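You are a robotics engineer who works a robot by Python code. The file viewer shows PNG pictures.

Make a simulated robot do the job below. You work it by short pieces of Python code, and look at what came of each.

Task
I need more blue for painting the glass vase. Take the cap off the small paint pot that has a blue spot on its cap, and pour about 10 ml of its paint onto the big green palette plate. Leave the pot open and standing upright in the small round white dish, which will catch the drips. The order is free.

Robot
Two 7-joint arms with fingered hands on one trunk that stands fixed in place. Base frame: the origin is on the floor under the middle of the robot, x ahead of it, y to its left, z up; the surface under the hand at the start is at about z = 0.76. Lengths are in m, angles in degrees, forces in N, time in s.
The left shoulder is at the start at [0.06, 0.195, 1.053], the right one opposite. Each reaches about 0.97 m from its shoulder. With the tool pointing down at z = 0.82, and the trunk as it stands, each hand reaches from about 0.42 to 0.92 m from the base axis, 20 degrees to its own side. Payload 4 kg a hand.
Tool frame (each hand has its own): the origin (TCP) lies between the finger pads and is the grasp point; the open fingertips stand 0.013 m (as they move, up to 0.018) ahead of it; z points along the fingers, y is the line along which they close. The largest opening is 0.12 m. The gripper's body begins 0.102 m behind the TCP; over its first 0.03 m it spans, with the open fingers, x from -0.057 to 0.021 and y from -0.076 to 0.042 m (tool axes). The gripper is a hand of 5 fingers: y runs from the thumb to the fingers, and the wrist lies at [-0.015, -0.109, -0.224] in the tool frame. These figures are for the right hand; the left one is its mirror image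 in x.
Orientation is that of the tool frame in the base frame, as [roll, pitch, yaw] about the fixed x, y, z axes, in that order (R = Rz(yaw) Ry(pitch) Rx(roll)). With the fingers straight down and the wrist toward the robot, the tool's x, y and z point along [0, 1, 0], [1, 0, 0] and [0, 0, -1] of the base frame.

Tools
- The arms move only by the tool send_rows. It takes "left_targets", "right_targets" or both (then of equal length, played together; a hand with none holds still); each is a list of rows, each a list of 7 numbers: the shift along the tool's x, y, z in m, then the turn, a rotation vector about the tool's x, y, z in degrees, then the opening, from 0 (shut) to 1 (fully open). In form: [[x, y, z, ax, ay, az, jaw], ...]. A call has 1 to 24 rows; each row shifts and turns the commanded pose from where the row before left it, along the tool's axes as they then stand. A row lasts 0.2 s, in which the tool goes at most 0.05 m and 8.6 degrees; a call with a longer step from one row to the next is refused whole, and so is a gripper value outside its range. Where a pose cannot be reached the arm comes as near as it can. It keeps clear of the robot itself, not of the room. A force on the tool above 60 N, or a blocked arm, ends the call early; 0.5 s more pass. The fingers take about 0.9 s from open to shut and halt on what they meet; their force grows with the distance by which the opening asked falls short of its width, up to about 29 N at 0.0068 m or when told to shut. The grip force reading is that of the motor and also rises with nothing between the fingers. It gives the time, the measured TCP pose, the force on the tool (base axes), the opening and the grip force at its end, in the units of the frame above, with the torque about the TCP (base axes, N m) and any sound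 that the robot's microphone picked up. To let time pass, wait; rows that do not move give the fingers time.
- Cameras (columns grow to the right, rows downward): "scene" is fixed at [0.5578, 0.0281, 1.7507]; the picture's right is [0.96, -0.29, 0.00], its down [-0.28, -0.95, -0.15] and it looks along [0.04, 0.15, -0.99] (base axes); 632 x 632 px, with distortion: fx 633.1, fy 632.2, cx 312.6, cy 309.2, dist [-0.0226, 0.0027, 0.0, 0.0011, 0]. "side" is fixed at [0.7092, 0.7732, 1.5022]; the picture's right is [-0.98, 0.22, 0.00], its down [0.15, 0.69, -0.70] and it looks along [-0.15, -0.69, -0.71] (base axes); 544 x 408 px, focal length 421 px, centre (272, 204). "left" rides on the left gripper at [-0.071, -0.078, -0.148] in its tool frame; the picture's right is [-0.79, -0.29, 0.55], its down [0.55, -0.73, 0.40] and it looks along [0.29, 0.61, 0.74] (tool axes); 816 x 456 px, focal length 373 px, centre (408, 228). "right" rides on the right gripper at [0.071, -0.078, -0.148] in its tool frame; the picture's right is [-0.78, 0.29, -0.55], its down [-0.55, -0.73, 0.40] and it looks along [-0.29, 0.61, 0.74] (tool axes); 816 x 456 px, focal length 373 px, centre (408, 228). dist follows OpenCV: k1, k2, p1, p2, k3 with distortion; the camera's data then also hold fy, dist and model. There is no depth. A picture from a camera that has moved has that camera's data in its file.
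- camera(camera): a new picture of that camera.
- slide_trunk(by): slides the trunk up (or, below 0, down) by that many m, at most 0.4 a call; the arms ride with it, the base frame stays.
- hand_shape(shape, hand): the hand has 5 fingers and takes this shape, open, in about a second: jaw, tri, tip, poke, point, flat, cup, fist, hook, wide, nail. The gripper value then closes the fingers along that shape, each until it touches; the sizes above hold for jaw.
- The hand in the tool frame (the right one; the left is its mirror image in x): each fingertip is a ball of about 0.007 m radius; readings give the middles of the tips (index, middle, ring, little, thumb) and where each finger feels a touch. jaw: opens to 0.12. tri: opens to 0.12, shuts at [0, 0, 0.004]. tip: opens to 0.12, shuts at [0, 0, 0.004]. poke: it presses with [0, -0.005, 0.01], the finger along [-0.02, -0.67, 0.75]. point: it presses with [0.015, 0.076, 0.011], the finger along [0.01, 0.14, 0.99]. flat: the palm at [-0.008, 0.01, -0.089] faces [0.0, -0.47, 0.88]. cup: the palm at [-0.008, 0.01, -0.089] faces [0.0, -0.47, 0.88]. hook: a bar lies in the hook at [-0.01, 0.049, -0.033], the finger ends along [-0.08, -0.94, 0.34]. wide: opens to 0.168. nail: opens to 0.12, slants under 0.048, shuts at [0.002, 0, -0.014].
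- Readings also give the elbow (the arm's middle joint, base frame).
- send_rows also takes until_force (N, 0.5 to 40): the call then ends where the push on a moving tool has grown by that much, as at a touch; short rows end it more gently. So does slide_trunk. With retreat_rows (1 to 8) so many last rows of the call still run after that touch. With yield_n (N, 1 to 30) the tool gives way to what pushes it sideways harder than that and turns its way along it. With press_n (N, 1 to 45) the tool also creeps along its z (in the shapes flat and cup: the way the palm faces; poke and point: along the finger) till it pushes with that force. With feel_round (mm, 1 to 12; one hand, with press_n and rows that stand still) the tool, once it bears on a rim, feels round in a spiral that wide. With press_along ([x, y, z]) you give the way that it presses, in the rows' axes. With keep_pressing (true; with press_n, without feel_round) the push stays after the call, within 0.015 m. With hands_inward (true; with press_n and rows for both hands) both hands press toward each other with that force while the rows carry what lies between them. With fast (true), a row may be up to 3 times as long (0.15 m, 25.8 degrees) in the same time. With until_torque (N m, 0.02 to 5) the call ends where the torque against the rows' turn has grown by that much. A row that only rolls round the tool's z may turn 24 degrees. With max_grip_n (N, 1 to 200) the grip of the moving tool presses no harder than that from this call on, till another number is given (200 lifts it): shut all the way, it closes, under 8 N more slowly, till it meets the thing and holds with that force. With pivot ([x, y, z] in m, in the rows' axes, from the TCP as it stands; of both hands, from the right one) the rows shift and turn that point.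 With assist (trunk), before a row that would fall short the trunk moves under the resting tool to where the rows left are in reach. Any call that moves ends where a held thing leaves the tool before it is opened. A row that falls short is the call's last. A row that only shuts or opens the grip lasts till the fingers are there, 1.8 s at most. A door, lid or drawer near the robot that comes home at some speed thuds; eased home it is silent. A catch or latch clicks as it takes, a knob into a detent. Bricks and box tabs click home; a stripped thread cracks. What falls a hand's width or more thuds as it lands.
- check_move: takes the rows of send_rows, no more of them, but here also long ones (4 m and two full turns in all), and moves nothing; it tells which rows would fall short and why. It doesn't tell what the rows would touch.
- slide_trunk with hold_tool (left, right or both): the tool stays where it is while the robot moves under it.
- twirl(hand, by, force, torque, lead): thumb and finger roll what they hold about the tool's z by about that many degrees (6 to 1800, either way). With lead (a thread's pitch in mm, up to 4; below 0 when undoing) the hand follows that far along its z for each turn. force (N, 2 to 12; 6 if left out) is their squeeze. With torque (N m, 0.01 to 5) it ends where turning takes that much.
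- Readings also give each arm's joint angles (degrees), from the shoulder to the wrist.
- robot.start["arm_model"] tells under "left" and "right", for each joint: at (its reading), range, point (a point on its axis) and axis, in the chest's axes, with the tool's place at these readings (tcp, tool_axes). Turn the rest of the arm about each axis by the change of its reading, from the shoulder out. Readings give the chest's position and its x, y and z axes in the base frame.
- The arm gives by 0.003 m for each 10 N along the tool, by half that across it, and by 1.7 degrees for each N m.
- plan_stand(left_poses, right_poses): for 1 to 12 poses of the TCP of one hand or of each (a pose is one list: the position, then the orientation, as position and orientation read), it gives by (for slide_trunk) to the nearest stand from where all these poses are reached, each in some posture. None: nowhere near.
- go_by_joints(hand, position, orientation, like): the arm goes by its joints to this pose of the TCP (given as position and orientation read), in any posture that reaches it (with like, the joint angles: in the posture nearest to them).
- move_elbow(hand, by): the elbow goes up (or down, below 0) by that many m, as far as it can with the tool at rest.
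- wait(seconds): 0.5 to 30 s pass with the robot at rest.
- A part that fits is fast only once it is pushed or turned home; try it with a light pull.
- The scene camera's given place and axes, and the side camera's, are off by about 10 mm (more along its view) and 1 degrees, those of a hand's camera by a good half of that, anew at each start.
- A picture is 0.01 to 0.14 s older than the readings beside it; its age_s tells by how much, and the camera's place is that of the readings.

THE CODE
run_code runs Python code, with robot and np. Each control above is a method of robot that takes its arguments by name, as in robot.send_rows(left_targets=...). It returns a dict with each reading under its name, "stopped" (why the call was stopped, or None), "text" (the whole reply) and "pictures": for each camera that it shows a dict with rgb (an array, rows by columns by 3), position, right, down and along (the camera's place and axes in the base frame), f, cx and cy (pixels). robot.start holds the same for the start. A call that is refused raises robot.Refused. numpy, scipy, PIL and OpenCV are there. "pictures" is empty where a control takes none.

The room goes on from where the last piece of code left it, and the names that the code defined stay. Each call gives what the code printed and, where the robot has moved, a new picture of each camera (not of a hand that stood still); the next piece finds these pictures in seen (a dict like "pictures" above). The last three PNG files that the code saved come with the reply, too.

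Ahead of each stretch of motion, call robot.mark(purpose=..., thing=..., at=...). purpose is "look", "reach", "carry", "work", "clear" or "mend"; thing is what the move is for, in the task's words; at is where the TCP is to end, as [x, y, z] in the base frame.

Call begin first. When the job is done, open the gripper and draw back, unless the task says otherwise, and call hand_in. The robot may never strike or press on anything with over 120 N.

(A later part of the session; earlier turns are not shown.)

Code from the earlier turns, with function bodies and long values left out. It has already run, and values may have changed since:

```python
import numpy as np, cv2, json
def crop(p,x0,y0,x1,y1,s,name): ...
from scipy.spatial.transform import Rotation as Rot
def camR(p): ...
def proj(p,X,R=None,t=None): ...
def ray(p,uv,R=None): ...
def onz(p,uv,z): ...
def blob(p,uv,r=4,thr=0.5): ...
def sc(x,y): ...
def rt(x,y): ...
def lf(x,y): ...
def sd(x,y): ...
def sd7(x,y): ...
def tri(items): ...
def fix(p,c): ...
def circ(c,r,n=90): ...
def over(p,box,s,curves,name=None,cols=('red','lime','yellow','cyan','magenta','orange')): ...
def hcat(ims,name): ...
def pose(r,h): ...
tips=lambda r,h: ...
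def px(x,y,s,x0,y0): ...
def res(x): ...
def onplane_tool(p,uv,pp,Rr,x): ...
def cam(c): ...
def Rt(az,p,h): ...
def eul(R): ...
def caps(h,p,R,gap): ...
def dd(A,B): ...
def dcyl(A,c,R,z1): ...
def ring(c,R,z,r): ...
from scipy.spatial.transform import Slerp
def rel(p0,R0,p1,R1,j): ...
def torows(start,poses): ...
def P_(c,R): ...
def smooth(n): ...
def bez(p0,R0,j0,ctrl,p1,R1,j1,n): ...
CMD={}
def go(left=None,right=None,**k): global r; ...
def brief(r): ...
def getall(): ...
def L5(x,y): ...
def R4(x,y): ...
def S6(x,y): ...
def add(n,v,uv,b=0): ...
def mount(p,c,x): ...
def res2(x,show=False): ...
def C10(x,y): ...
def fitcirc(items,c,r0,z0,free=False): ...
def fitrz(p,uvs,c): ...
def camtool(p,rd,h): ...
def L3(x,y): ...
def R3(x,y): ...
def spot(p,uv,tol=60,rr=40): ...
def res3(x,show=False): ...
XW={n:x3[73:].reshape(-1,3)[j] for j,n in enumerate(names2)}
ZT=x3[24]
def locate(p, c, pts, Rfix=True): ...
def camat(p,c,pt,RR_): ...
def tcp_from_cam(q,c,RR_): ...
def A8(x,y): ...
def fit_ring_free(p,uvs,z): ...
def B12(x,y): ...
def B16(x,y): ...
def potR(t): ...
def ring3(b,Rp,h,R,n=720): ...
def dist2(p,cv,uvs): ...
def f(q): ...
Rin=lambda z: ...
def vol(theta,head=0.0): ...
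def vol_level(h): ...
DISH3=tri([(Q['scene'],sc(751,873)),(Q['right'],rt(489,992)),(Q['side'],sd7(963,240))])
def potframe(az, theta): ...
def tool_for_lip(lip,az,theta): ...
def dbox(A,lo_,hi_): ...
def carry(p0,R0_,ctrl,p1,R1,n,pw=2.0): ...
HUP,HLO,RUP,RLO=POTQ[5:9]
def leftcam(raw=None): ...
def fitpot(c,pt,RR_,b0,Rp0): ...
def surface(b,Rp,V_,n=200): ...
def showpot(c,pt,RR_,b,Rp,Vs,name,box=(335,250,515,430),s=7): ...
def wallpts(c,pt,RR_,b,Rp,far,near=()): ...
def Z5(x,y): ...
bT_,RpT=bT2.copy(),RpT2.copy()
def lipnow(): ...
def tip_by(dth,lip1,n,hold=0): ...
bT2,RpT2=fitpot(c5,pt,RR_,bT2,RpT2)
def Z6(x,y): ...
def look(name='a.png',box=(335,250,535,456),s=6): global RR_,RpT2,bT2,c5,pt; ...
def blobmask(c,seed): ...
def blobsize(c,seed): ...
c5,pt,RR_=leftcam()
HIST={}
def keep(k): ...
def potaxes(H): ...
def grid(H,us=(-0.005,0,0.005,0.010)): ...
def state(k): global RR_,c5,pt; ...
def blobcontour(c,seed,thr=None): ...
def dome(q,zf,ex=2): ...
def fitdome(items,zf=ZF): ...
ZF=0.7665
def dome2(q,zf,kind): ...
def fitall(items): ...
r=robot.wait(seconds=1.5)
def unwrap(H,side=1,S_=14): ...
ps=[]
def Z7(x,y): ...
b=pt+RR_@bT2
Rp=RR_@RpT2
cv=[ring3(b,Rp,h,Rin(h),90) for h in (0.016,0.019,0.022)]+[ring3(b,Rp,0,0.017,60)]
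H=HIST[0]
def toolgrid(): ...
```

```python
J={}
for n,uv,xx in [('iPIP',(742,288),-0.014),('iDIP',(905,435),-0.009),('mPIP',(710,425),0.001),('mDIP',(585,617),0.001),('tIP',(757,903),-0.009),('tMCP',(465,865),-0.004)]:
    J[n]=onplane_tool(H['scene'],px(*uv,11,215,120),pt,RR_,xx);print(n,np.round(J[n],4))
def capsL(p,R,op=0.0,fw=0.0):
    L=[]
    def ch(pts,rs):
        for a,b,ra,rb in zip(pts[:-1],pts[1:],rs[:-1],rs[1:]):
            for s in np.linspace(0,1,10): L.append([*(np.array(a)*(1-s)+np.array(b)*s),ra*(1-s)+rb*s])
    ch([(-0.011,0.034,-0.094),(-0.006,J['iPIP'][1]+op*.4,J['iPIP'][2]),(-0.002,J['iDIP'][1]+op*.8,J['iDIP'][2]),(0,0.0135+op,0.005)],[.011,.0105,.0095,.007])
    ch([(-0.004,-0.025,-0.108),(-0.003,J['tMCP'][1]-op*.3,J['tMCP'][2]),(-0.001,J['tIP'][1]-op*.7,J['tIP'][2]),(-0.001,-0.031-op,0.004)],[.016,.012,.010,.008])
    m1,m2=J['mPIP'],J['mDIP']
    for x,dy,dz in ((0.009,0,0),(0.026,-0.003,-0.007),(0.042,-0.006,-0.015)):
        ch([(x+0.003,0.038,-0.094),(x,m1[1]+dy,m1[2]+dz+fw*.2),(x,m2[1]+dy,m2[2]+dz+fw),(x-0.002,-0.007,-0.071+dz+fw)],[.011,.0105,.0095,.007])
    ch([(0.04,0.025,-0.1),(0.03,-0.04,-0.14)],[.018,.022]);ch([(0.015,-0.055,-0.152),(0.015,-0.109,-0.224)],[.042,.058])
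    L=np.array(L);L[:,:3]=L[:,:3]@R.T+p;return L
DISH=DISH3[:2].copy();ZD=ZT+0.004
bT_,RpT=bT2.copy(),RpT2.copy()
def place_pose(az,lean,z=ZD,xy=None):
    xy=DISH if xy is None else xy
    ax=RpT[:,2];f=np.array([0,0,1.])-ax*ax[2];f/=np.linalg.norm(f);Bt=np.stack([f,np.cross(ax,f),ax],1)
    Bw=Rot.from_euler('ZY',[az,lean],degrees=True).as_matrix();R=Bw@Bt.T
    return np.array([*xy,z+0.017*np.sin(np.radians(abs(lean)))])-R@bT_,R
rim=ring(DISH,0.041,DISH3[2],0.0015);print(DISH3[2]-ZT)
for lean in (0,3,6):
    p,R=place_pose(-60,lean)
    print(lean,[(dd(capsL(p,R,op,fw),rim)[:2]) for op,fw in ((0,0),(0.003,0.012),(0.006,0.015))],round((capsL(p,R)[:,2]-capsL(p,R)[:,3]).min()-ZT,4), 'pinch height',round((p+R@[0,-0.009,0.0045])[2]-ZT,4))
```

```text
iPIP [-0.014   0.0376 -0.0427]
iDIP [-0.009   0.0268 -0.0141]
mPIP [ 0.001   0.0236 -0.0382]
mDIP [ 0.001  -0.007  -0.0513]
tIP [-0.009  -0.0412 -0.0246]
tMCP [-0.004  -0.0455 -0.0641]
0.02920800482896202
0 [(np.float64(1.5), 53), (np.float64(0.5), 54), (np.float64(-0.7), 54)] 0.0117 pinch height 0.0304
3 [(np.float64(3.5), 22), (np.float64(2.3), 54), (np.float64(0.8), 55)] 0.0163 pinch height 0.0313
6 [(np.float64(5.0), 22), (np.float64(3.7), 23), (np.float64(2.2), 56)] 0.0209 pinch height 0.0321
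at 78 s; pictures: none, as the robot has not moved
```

```python
OFFL=np.array([-0.0028,0.0012,0.0004])
pD,RD_=place_pose(-60,4);pD=pD-OFFL
p0,R0_,_=CMD['left']
robot.mark(purpose='carry',thing='open blue paint pot, to the small round white dish',at=list(map(float,pD)))
pathL=bez(p0,R0_,0,[p0+[0,-0.10,0.03],pD+[0,0.03,0.10]],pD+[0,0,0.04],RD_,0,15)
print([round((p+R@bT_)[2]-ZT,3) for p,R,_ in pathL],[dd(capsL(p,R),rim)[0] for p,R,_ in pathL[-4:]])
c=robot.check_move(left_targets=torows(CMD['left'][:2],pathL+[(pD,RD_,0.)]))['text'].split('\n')[0];print(c)
assert c.startswith('every')
go(pathL);brief(r);look(box=(300,220,600,456),s=5);keep('dish')
```

```text
[np.float64(0.055), np.float64(0.061), np.float64(0.067), np.float64(0.071), np.float64(0.075), np.float64(0.078), np.float64(0.08), np.float64(0.082), np.float64(0.082), np.float64(0.082), np.float64(0.079), np.float64(0.075), np.float64(0.067), np.float64(0.055), np.float64(0.045)] [np.float64(63.3), np.float64(56.6), np.float64(45.8), np.float64(37.1)]
every row is in reach
left err mm [-3.3 -0.5 -0.9] deg [ 0.25 -0.03 -0.14]
time: 81.8
left_position: [0.6356, -0.0393, 0.832]
left_orientation: [176.6, 56.9, 115.9]
left_contact_force: [0.1, -0.1, 0.0]
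left_wrist_torque: [-0.01, 0.01, 0.01]
left_finger_gap: 0.0214
left_gripper_force: 21.8
left_shape: tip
left_fingertips: [[-0.0006, 0.0123, 0.0057], [0.0083, -0.0049, -0.0711], [0.0242, -0.006, -0.0788], [0.0376, -0.0081, -0.084], [-0.0011, -0.0306, 0.0037]]
left_touch: [[-0.0004, 0.0104, 0.0063], -, -, -, [-0.0011, -0.0251, 0.0036]]
left_joint angles: [-6.6, 49.7, 13.9, 119.0, 14.5, -50.8, 30.0]
left_elbow: [0.3501, 0.2204, 1.2524]
right_position: [0.6393, -0.1675, 1.0291]
right_orientation: [-180.0, -10.3, 88.1]
right_contact_force: [-0.7, 0.2, 0.3]
right_wrist_torque: [0.01, 0.0, 0.04]
right_finger_gap: 0.0851
right_gripper_force: 0.1
right_shape: tip
right_fingertips: [[-0.0002, 0.0486, 0.0049], [-0.0085, -0.0071, -0.0557], [-0.0241, -0.01, -0.0658], [-0.0371, -0.011, -0.073], [-0.0003, -0.0501, 0.0038]]
right_joint angles: [-24.1, 16.4, -14.2, 108.5, -32.0, 23.1, 36.3]
right_elbow: [0.1863, -0.2614, 1.3759]
left joints allow a turn about the tool's z of: [330.0, -40.0] stopped: None
moved [0.6 0.6 0.7] [-0.11 -0.45] tilt 4.08 az -68.4
t 81.8 [-6.6, 49.7, 13.9, 119.0, 14.5, -50.8, 30.0]
at 82 s; pictures: scene, left, side, a.png
```

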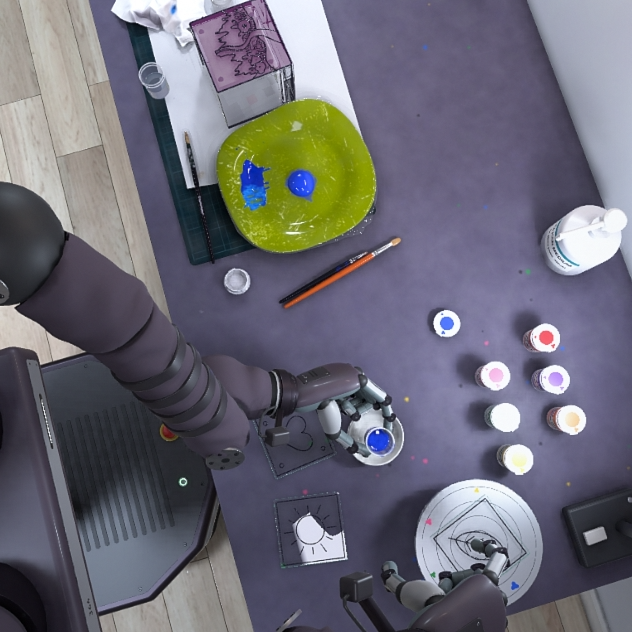

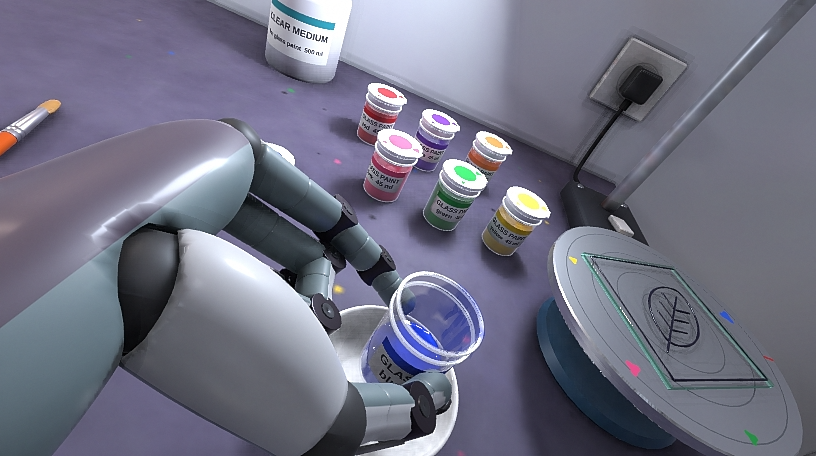

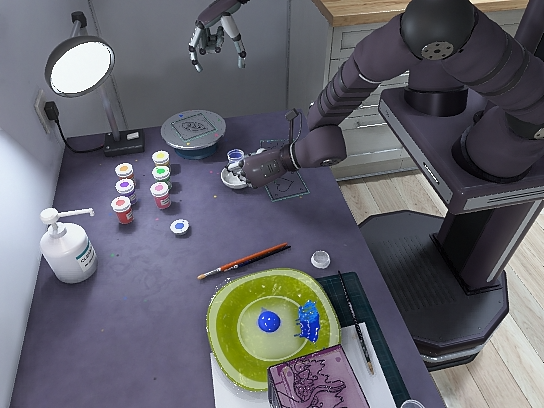

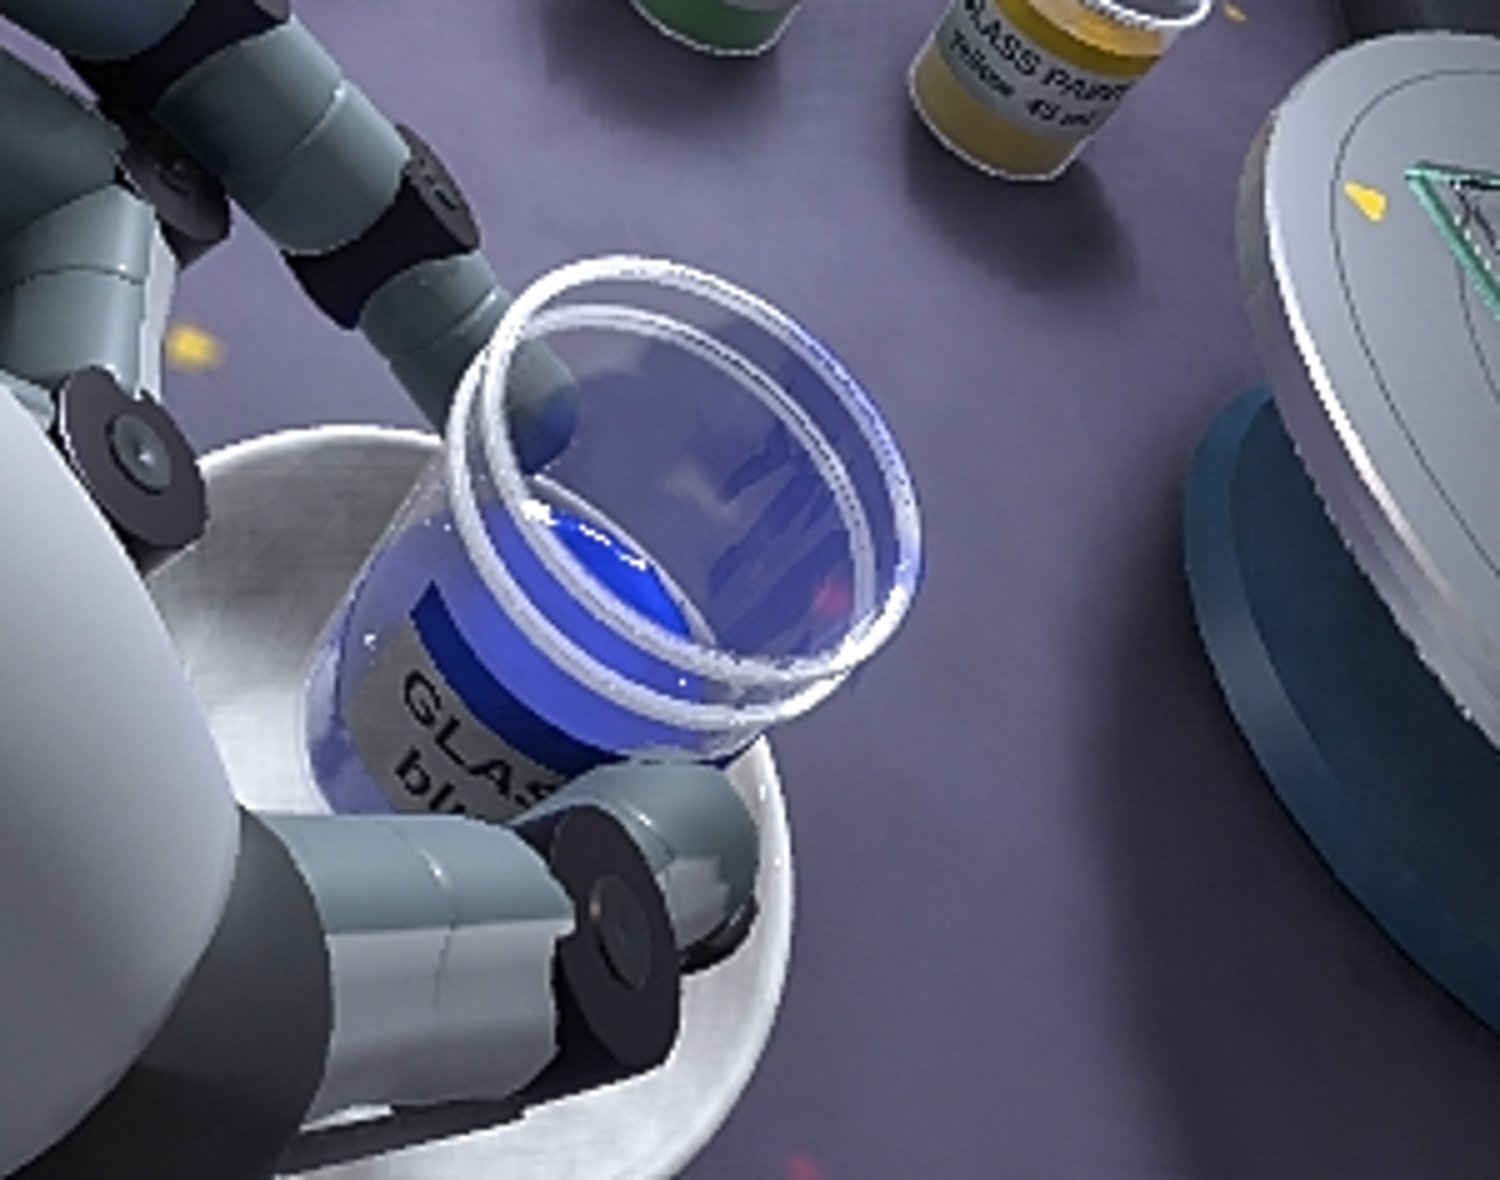

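```python
rawr=robot.camera(camera='right')['pictures']['right']
cr=locate(rawr,'right',[(XW[n],spot(rawr,uv)) for n,uv in dict(red=(263,112),purp=(305,137),pink=(251,171),oran=(350,160)).items()]+[(XW[n],blob(rawr,uv,6)) for n,uv in dict(T_yel=(181,283),T_pk=(269,321),T_grn=(194,92)).items()])
b=pt+RR_@bT2;Rp=RR_@RpT2;print('pot bottom',np.round(b,4),'dish',DISH)
rimuv=[px(*u,5,300,220) for u in [(220,448),(330,424),(430,432),(765,740),(792,850),(790,980),(750,1090),(680,1170)]]
print(fit_ring_free(c5,rimuv,DISH3[2]))
cv=[circ(DISH3,0.0425),ring3(b,Rp,HUP,RUP,50),ring3(b,Rp,0,0.017,50)]
hcat([over(cr,(90,270,250,420),6,cv),over(HIST['dish']['scene'],(335,395,420,480),11,cv)],'a.png')
hcat([over(HIST['dish']['scene'],(275,158,327,210),16,[circ([0.636,0.372,ZF+0.003],0.022)]),over(HIST['dish']['side'],(249,302,289,342),20,[circ([0.636,0.372,ZF+0.003],0.022)])],'b.png')
```

```text
right shift [-1.1 -0.3  1.3 -0.2 -0.2  0.4] 0.9
pot bottom [ 0.6312 -0.0441  0.8034] dish [ 0.63032755 -0.0443817 ]
(array([634.43, -43.53,  43.8 ]), np.float64(0.31))
at 82 s; pictures: a.png, b.png
```

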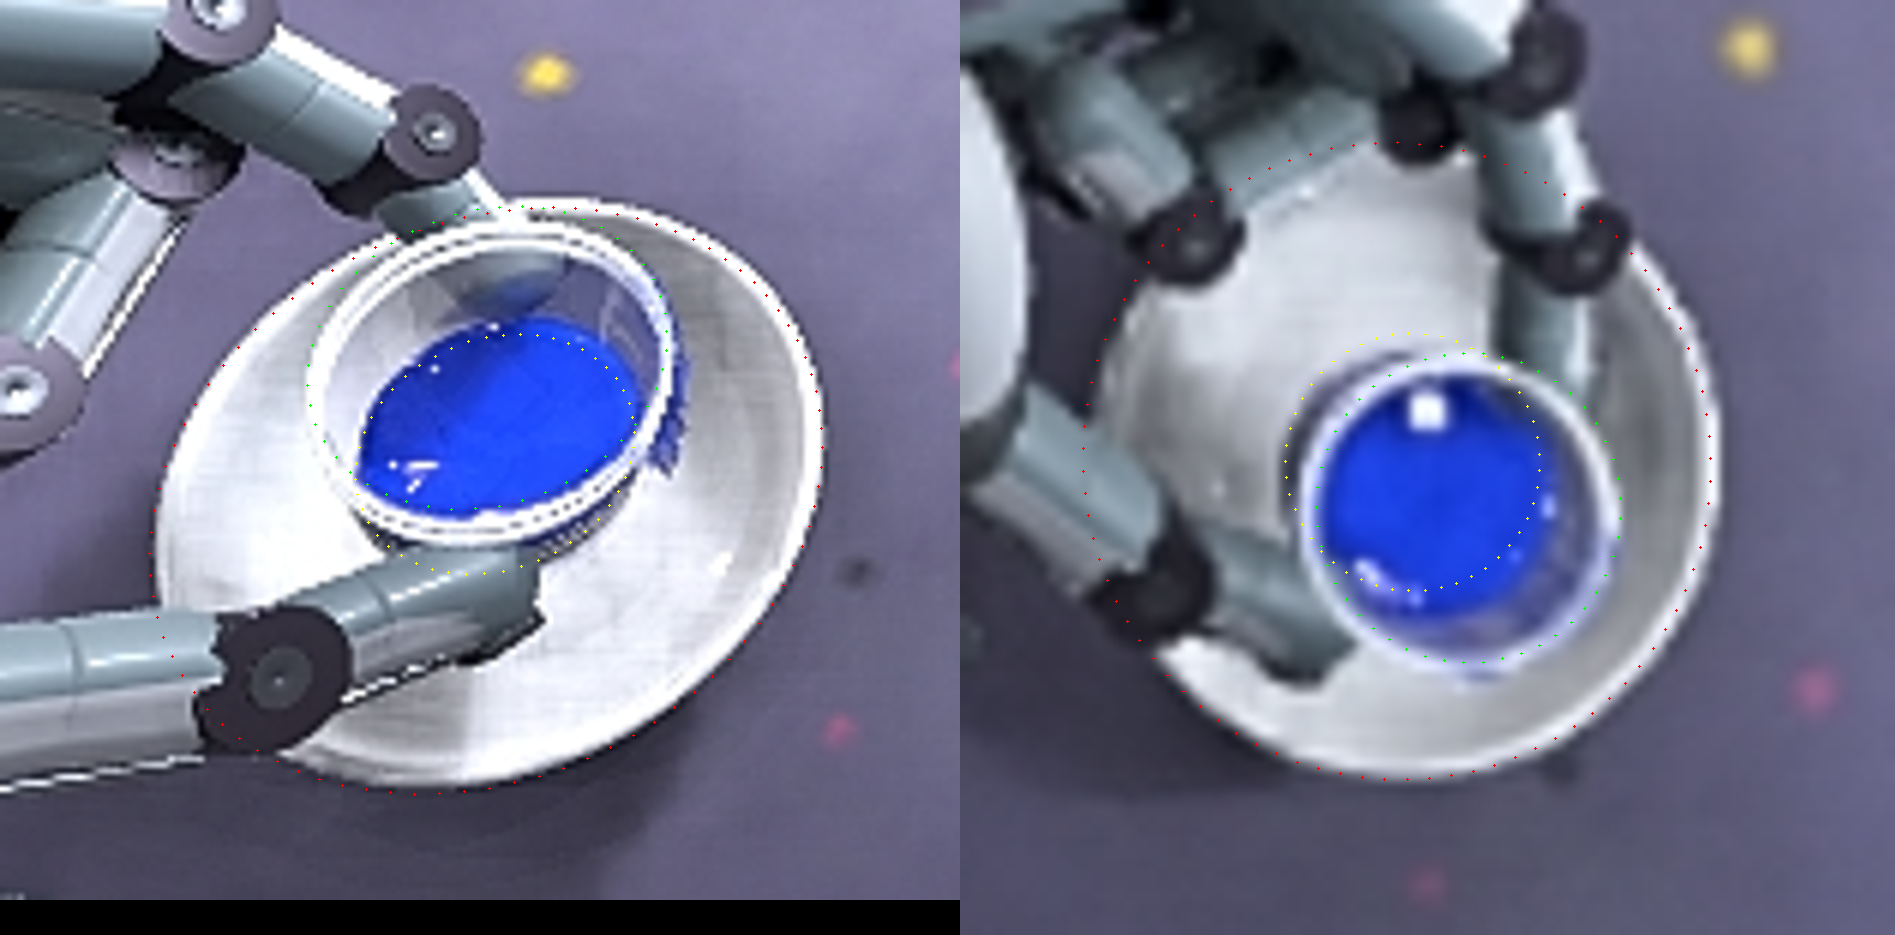

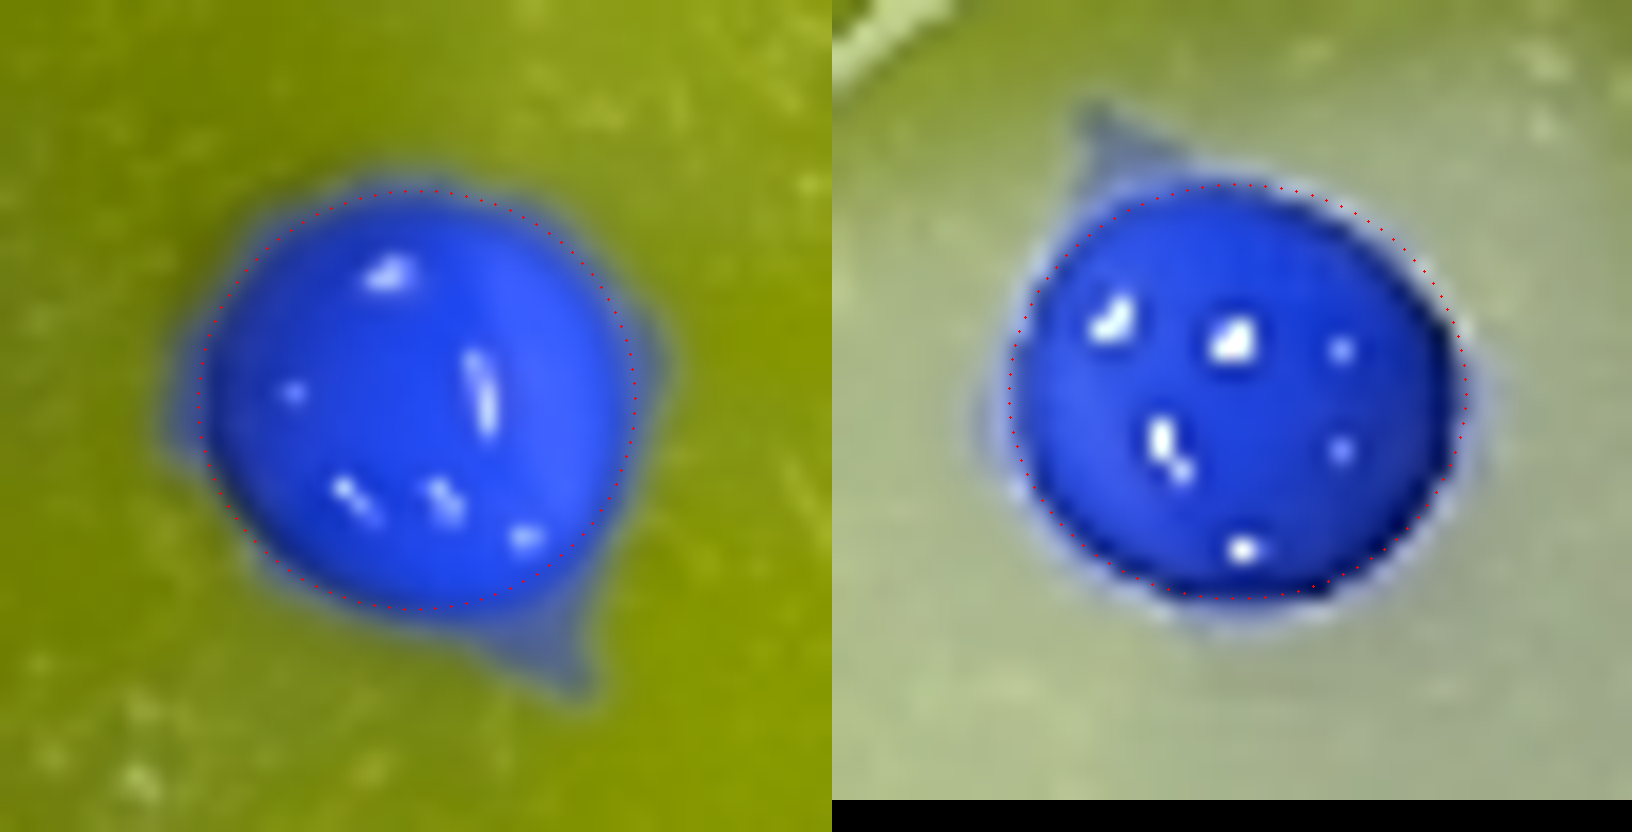

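```python
p0,R0_,_=CMD['left']
dz=[0.005,0.010,0.015,0.020,0.025,0.029,0.032]+list(np.arange(0.0335,0.0441,0.0012))
ps=[(p0+[0.0016*min(1,z/0.015),0.0003*min(1,z/0.015),-z],R0_,0.0) for z in dz]
go(ps,until_force=2.5);brief(r);print(np.round(p0-pose(r,'left')[0]+OFFL,4))
```

```text
left err mm [-2.2  0.6  7.6] deg [ 0.09 -0.17  0.04]
time: 84.6
left_position: [0.6383, -0.0379, 0.7974]
left_orientation: [176.5, 57.1, 116.0]
left_contact_force: [-0.2, 0.4, 1.8]
left_wrist_torque: [0.0, -0.02, 0.0]
left_finger_gap: 0.0214
left_gripper_force: 22.4
left_shape: tip
left_fingertips: [[-0.0006, 0.0123, 0.0057], [0.0083, -0.0049, -0.0711], [0.0242, -0.006, -0.0788], [0.0376, -0.0081, -0.084], [-0.0022, -0.0301, 0.0042]]
left_touch: [[-0.0006, 0.0099, 0.0061], -, -, -, [-0.0004, -0.0257, 0.0044]]
left_joint angles: [-5.0, 54.7, 13.5, 117.1, 11.2, -53.4, 31.0]
left_elbow: [0.3691, 0.2225, 1.2293]
right_position: [0.6395, -0.1675, 1.029]
right_orientation: [-180.0, -10.3, 88.1]
right_contact_force: [-0.1, 0.9, -0.5]
right_wrist_torque: [0.0, 0.0, 0.03]
right_finger_gap: 0.0851
right_gripper_force: 0.0
right_shape: tip
right_fingertips: [[-0.0002, 0.0486, 0.0049], [-0.0085, -0.0071, -0.0557], [-0.0241, -0.01, -0.0658], [-0.0371, -0.011, -0.073], [-0.0003, -0.0501, 0.0038]]
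right_joint angles: [-24.1, 16.5, -14.2, 108.5, -32.0, 23.1, 36.3]
right_elbow: [0.1863, -0.2614, 1.3759]
left joints allow a turn about the tool's z of: [280.0, -50.0]
stopped in row 12 (left hand): the force on the tool changed by as much as was asked; the commanded pose now lies on the row's line, as far along as the tool got stopped: stopped in row 12 (left hand): the force on the tool changed by as much as was asked; the commanded pose now lies on the row's line, as far along as the tool got
[-0.0022  0.0003  0.0359]
at 85 s; pictures: scene, left, side
```

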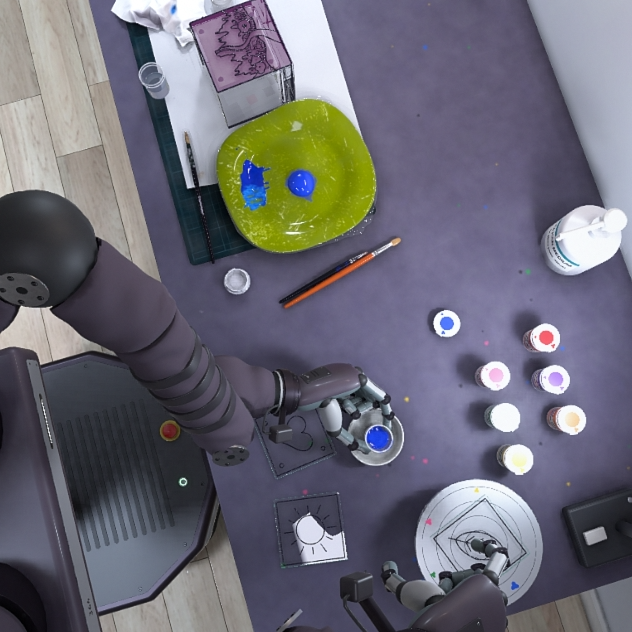

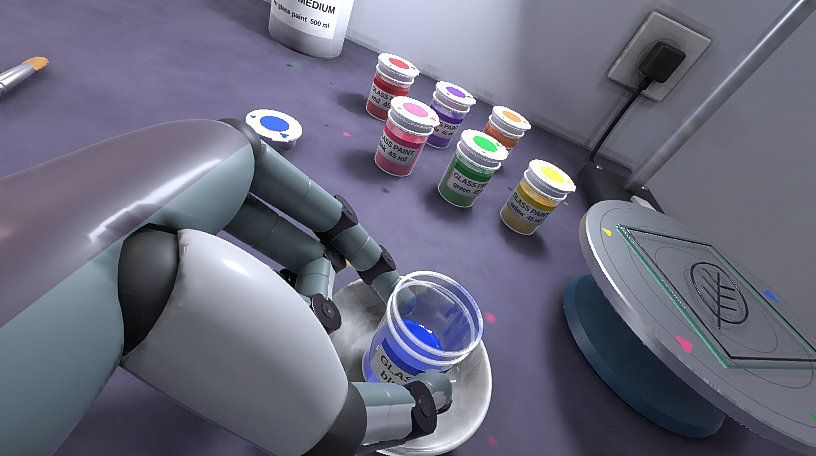

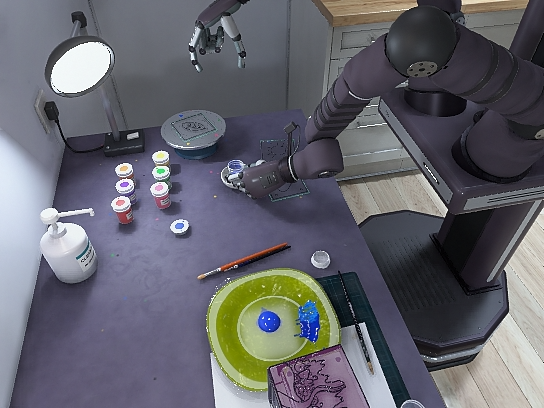

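```python
CMD['left']=(p0+[0.0016,0.0003,-0.036],R0_,0.0)
c5,pt,RR_=leftcam();bT2,RpT2=fitpot(c5,pt,RR_,bT2,RpT2)
p0,R0_,_=CMD['left'];yh=R0_[:,1].copy();yh[2]=0;yh/=np.linalg.norm(yh)
robot.mark(purpose='clear',thing='open blue paint pot in the white dish',at=list(map(float,p0-0.009*yh-0.06*R0_[:,2]+[0,0,0.05])))
go([(p0-0.0015*yh,R0_,0.0),(p0-0.003*yh,R0_,0.0),(p0-0.003*yh,R0_,0.0)],max_grip_n=8);brief(r);look(box=(300,220,540,456),s=5)
```

```text
moved [-0.  -0.5 -0. ] [-3.73  0.24] tilt 0.15 az -56.0
left err mm [-2.8  0.5  2.2] deg [ 0.09 -0.17  0.14]
time: 85.8
left_position: [0.6351, -0.0395, 0.7991]
left_orientation: [176.5, 57.1, 116.1]
left_contact_force: [0.4, 0.0, 2.6]
left_wrist_torque: [-0.06, -0.01, -0.02]
left_finger_gap: 0.022
left_gripper_force: 8.0
left_shape: tip
left_fingertips: [[0.0006, 0.0142, 0.0061], [0.0083, -0.0049, -0.0711], [0.0242, -0.006, -0.0788], [0.0376, -0.0081, -0.084], [-0.0007, -0.0299, 0.0038]]
left_touch: [[-0.0007, 0.0098, 0.0058], -, -, -, [-0.0008, -0.0253, 0.0042]]
left_joint angles: [-5.1, 54.8, 13.6, 117.5, 11.4, -53.9, 31.0]
left_elbow: [0.3689, 0.2208, 1.226]
right_position: [0.6394, -0.1674, 1.0291]
right_orientation: [-180.0, -10.3, 88.1]
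right_contact_force: [-0.1, -0.4, 0.2]
right_wrist_torque: [-0.02, -0.01, 0.0]
right_finger_gap: 0.0851
right_gripper_force: 0.1
right_shape: tip
right_fingertips: [[-0.0002, 0.0486, 0.0049], [-0.0085, -0.0071, -0.0557], [-0.0241, -0.01, -0.0658], [-0.0371, -0.011, -0.073], [-0.0003, -0.0501, 0.0038]]
right_joint angles: [-24.1, 16.5, -14.2, 108.5, -32.0, 23.1, 36.3]
right_elbow: [0.1863, -0.2614, 1.3759]
left joints allow a turn about the tool's z of: [280.0, -50.0] stopped: None
moved [-0.2  0.1 -0.1] [0.17 0.01] tilt 0.32 az -58.5
t 85.8 [-5.1, 54.8, 13.6, 117.5, 11.4, -53.9, 31.0]
at 86 s; pictures: scene, side, a.png
```

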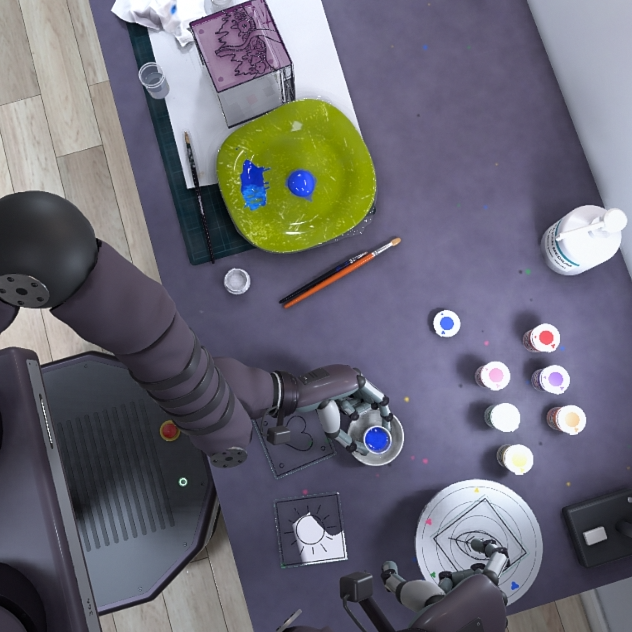

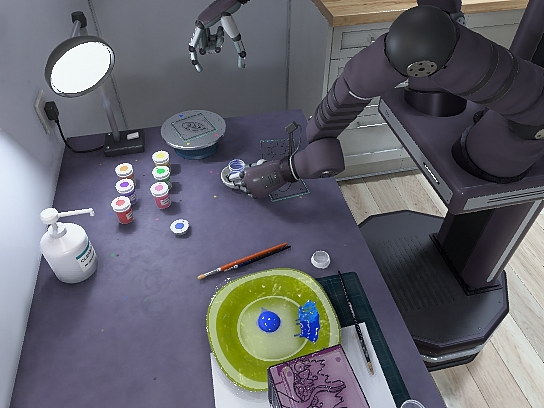

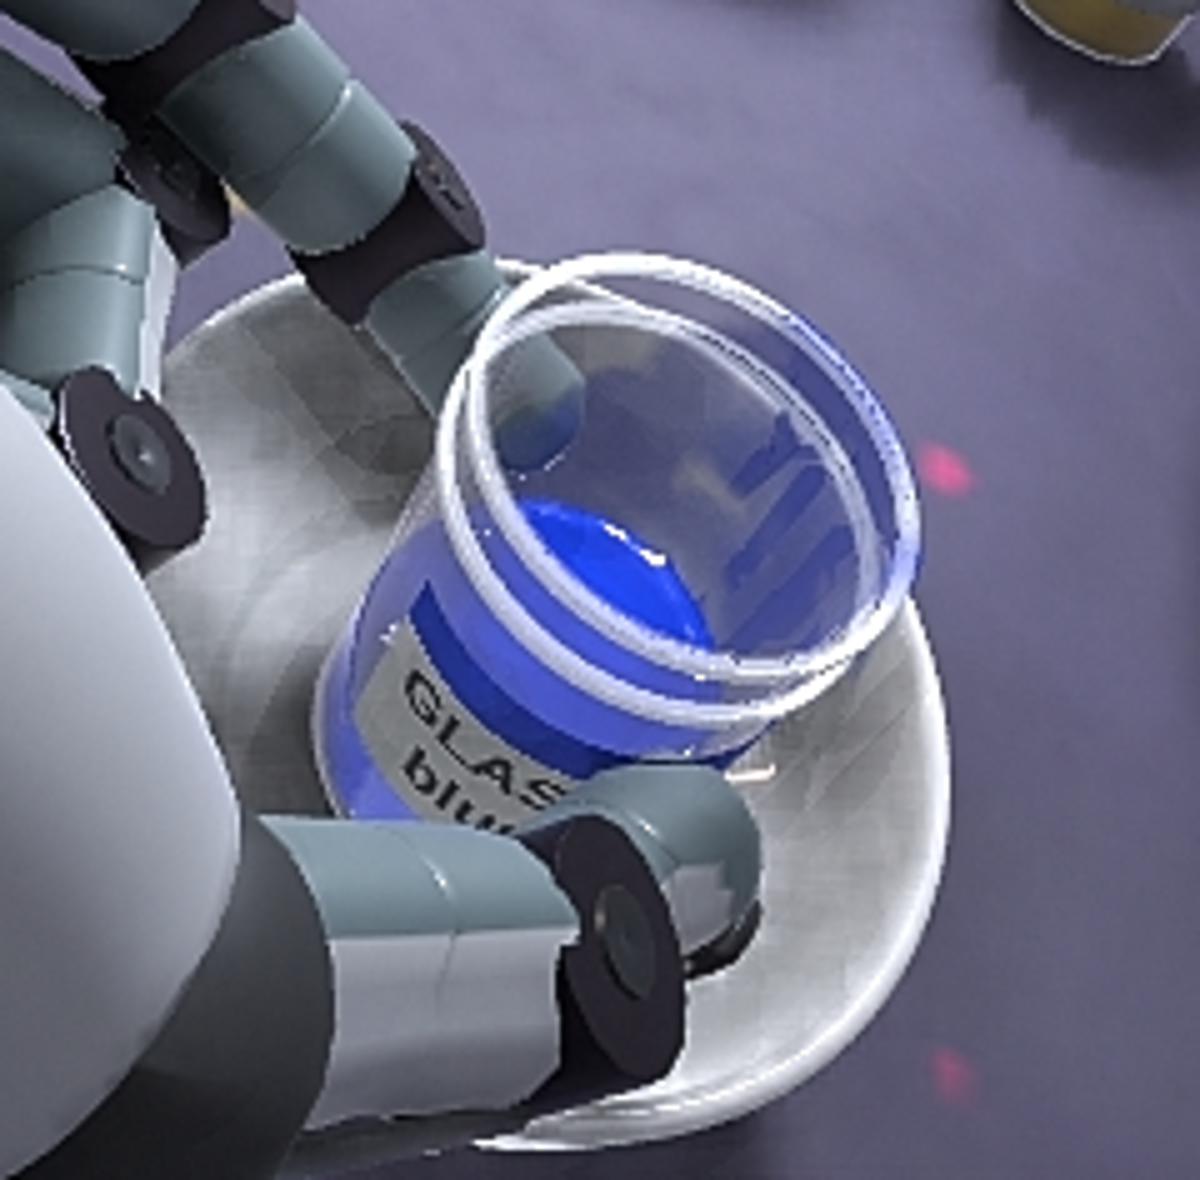

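```python
p0,R0_,_=CMD['left'];up=np.array([0,0,1.])
go([(p0-0.001*yh+0.0005*up,R0_,0.28),(p0-0.0035*yh+0.0015*up,R0_,0.34),(p0-0.006*yh+0.0025*up,R0_,0.40),(p0-0.0065*yh+0.003*up,R0_,0.40)]);brief(r)
c5,pt,RR_=leftcam();crop(c5,300,220,540,456,5,'a.png')
rawr=robot.camera(camera='right')['pictures']['right'];crop(rawr,70,260,250,430,6,'b.png')
```

```text
left err mm [-2.2  1.5  0.9] deg [ 0.11  0.02 -0.11]
time: 87.3
left_position: [0.63, -0.0416, 0.8008]
left_orientation: [176.8, 57.0, 116.1]
left_contact_force: [-0.1, -0.1, -0.1]
left_wrist_torque: [0.02, 0.0, 0.0]
left_finger_gap: 0.0518
left_gripper_force: 0.2
left_shape: tip
left_fingertips: [[-0.0002, 0.0313, 0.0046], [0.0079, -0.0071, -0.0564], [0.024, -0.0105, -0.0663], [0.0378, -0.0107, -0.074], [-0.0003, -0.0334, 0.0042]]
left_joint angles: [-5.6, 54.3, 13.9, 118.4, 12.2, -54.5, 30.7]
left_elbow: [0.3682, 0.2185, 1.2329]
right_position: [0.6394, -0.1675, 1.0291]
right_orientation: [-180.0, -10.3, 88.1]
right_contact_force: [-0.1, 0.1, 0.2]
right_wrist_torque: [0.02, 0.04, 0.01]
right_finger_gap: 0.0851
right_gripper_force: 0.0
right_shape: tip
right_fingertips: [[-0.0002, 0.0486, 0.0049], [-0.0085, -0.0071, -0.0557], [-0.0241, -0.01, -0.0658], [-0.0371, -0.011, -0.073], [-0.0003, -0.0501, 0.0038]]
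right_joint angles: [-24.1, 16.4, -14.2, 108.5, -32.0, 23.1, 36.3]
right_elbow: [0.1863, -0.2614, 1.3759]
left joints allow a turn about the tool's z of: [280.0, -50.0] stopped: None
at 88 s; pictures: scene, left, side, a.png, b.png
```

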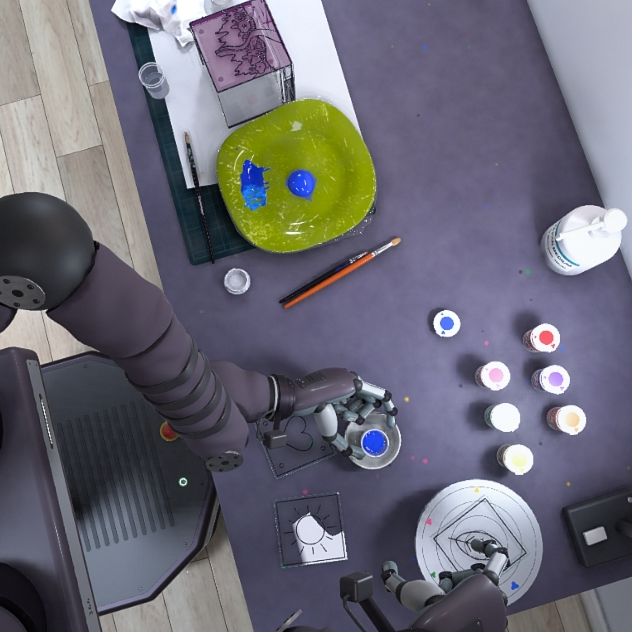

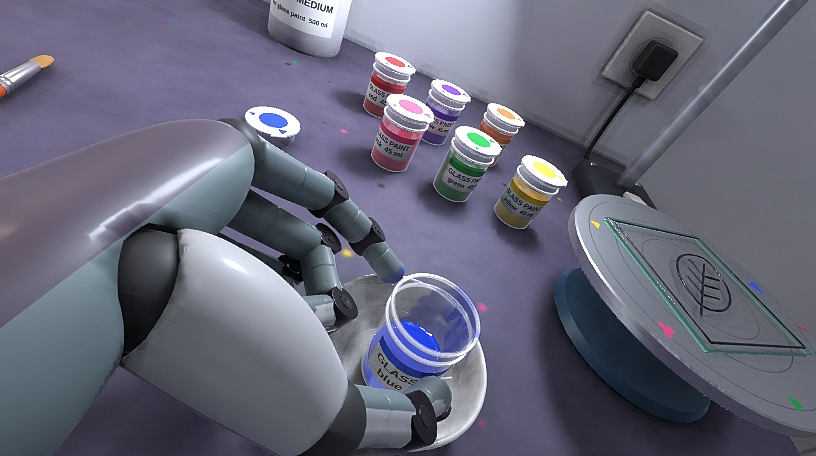

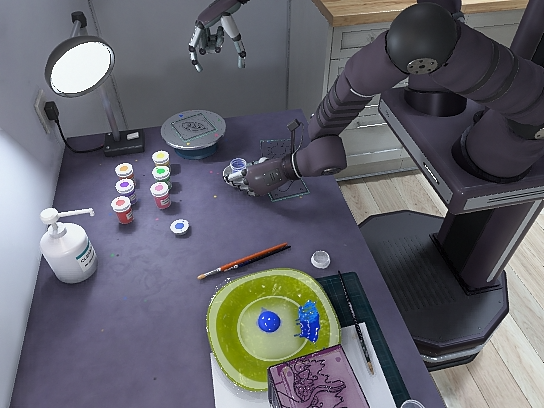

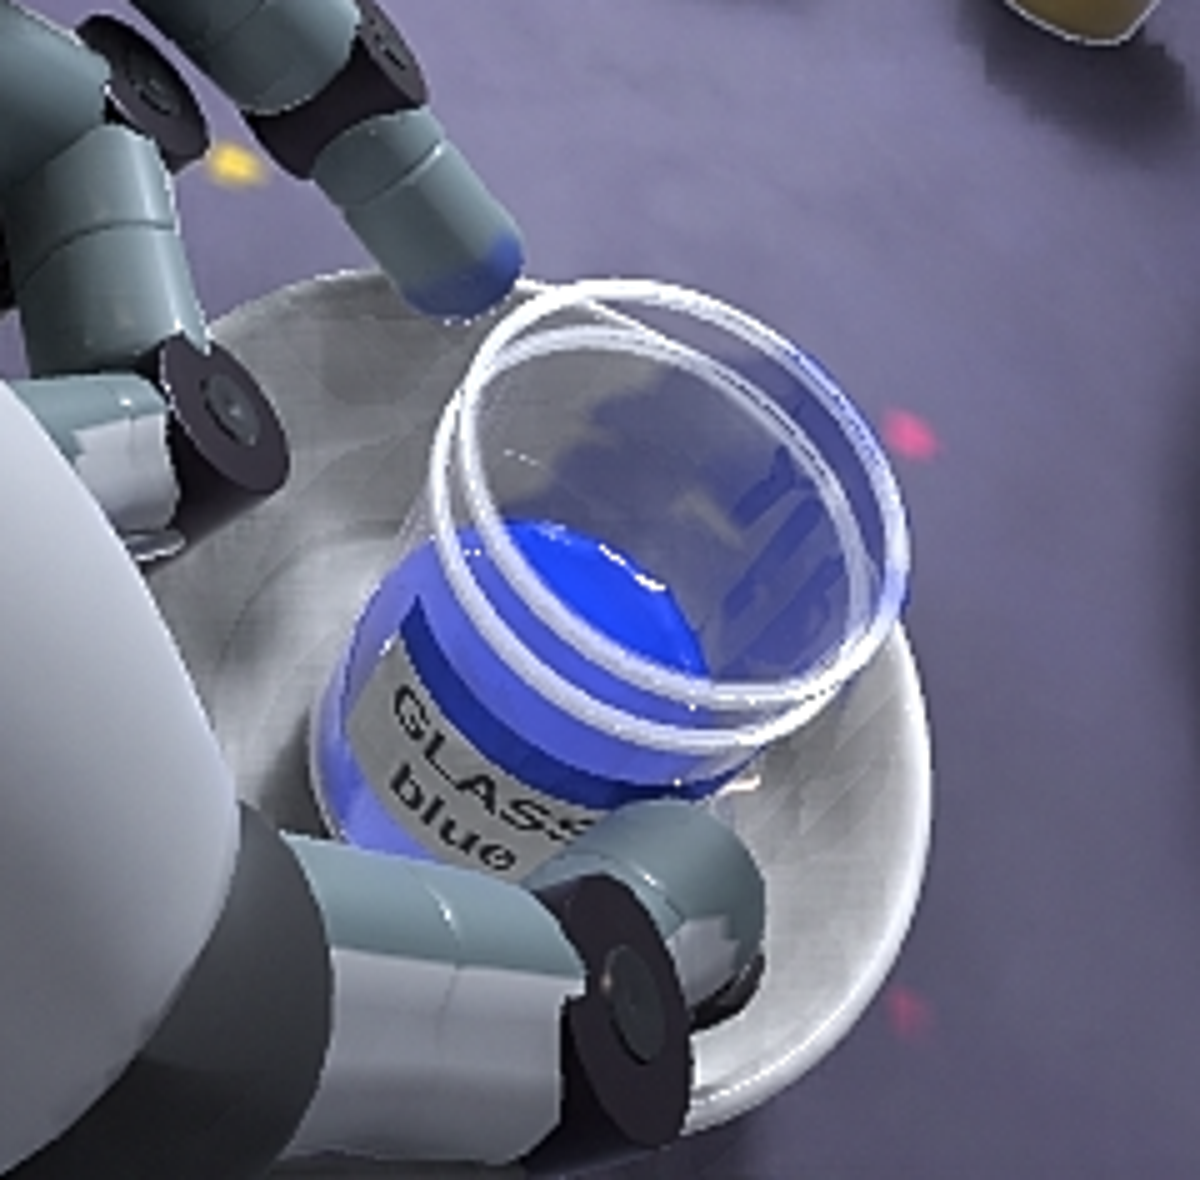

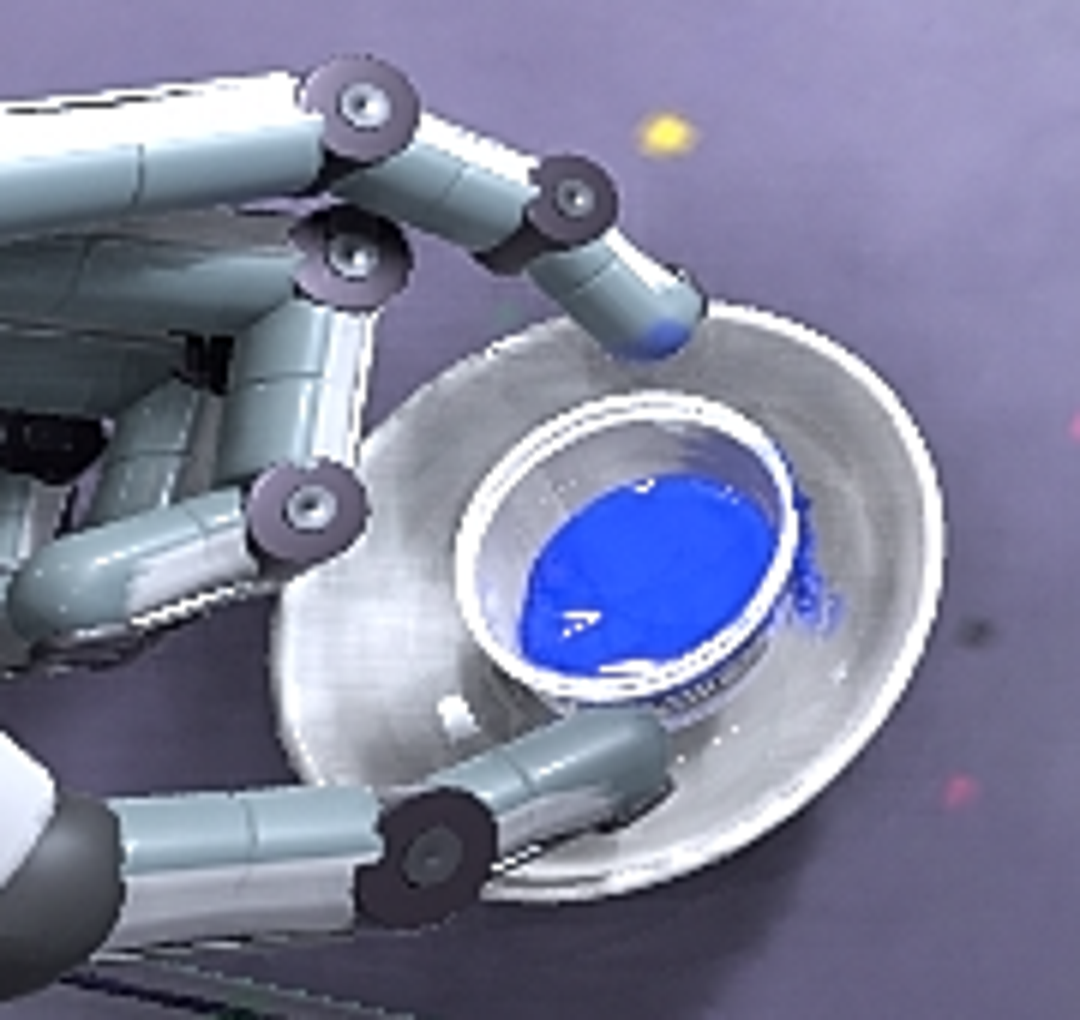

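```python
p0,R0_,j0=CMD['left'];back=-R0_[:,2].copy();back[2]=0;back/=np.linalg.norm(back)
d=(back+up)/np.sqrt(2)
endp=np.array([0.56,0.12,0.98]);endR=Rt(-65,55,'left')
robot.mark(purpose='clear',thing='open blue paint pot in the white dish',at=list(map(float,endp)))
ps=[(p0+0.005*d-0.001*yh,R0_,j0),(p0+0.016*d-0.002*yh,R0_,j0),(p0+0.033*d-0.002*yh,R0_,j0)]
q0=ps[-1][0];sl=Slerp([0,1],Rot.from_matrix([R0_,endR]))
for uu in (0.12,0.27,0.43,0.59,0.74,0.87,0.96,1.0): ps.append((q0+(endp-q0)*uu,sl(uu).as_matrix(),j0+(1-j0)*max(0,uu-0.12)/0.88))
c=robot.check_move(left_targets=torows(CMD['left'][:2],ps))['text'].split('\n')[0];print(c);assert c.startswith('every')
go(ps);r=robot.wait(seconds=1);brief(r)
cs_,cd_,cr_=cam('scene'),cam('side'),cam('right')
hcat([over(cs_,(335,400,415,480),8,[]),over(cd_,(213,148,265,200),12,[]),over(cr_,(105,290,235,415),5,[])],'a.png')
crop(cam('left'),0,0,816,456,2,'b.png')
```

```text
every row is in reach
left err mm [-4.3 -0.3 -0.3] deg [-0.09 -0.04 -0.2 ]
time: 91.8
left_position: [0.5556, 0.12, 0.9795]
left_orientation: [-180.0, 34.9, 114.9]
left_contact_force: [-0.2, 0.5, -0.6]
left_mean force: [-0.02, -0.12, -0.11]
left_wrist_torque: [-0.01, 0.0, -0.03]
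left_finger_gap: 0.1147
left_gripper_force: 0.0
left_shape: tip
left_fingertips: [[-0.0002, 0.0677, 0.005], [0.0079, -0.0071, -0.0564], [0.024, -0.0105, -0.0663], [0.0375, -0.0111, -0.0732], [0.0003, -0.0663, 0.0012]]
left_joint angles: [-70.4, 19.7, -68.6, 123.0, 71.4, 6.3, -29.6]
left_elbow: [0.137, 0.1985, 1.4008]
right_position: [0.6394, -0.1673, 1.0291]
right_orientation: [-180.0, -10.3, 88.1]
right_contact_force: [0.1, -0.1, 0.1]
right_mean force: [0.36, 0.0, -0.03]
right_wrist_torque: [0.0, 0.01, -0.03]
right_finger_gap: 0.0851
right_gripper_force: 0.0
right_shape: tip
right_fingertips: [[-0.0002, 0.0486, 0.0049], [-0.0085, -0.0071, -0.0557], [-0.0241, -0.01, -0.0658], [-0.0371, -0.011, -0.073], [-0.0003, -0.0501, 0.0038]]
right_joint angles: [-24.0, 16.6, -14.1, 108.4, -31.9, 23.1, 36.2]
right_elbow: [0.1863, -0.2614, 1.3759] stopped: None
at 92 s; pictures: scene, left, side, a.png, b.png
```

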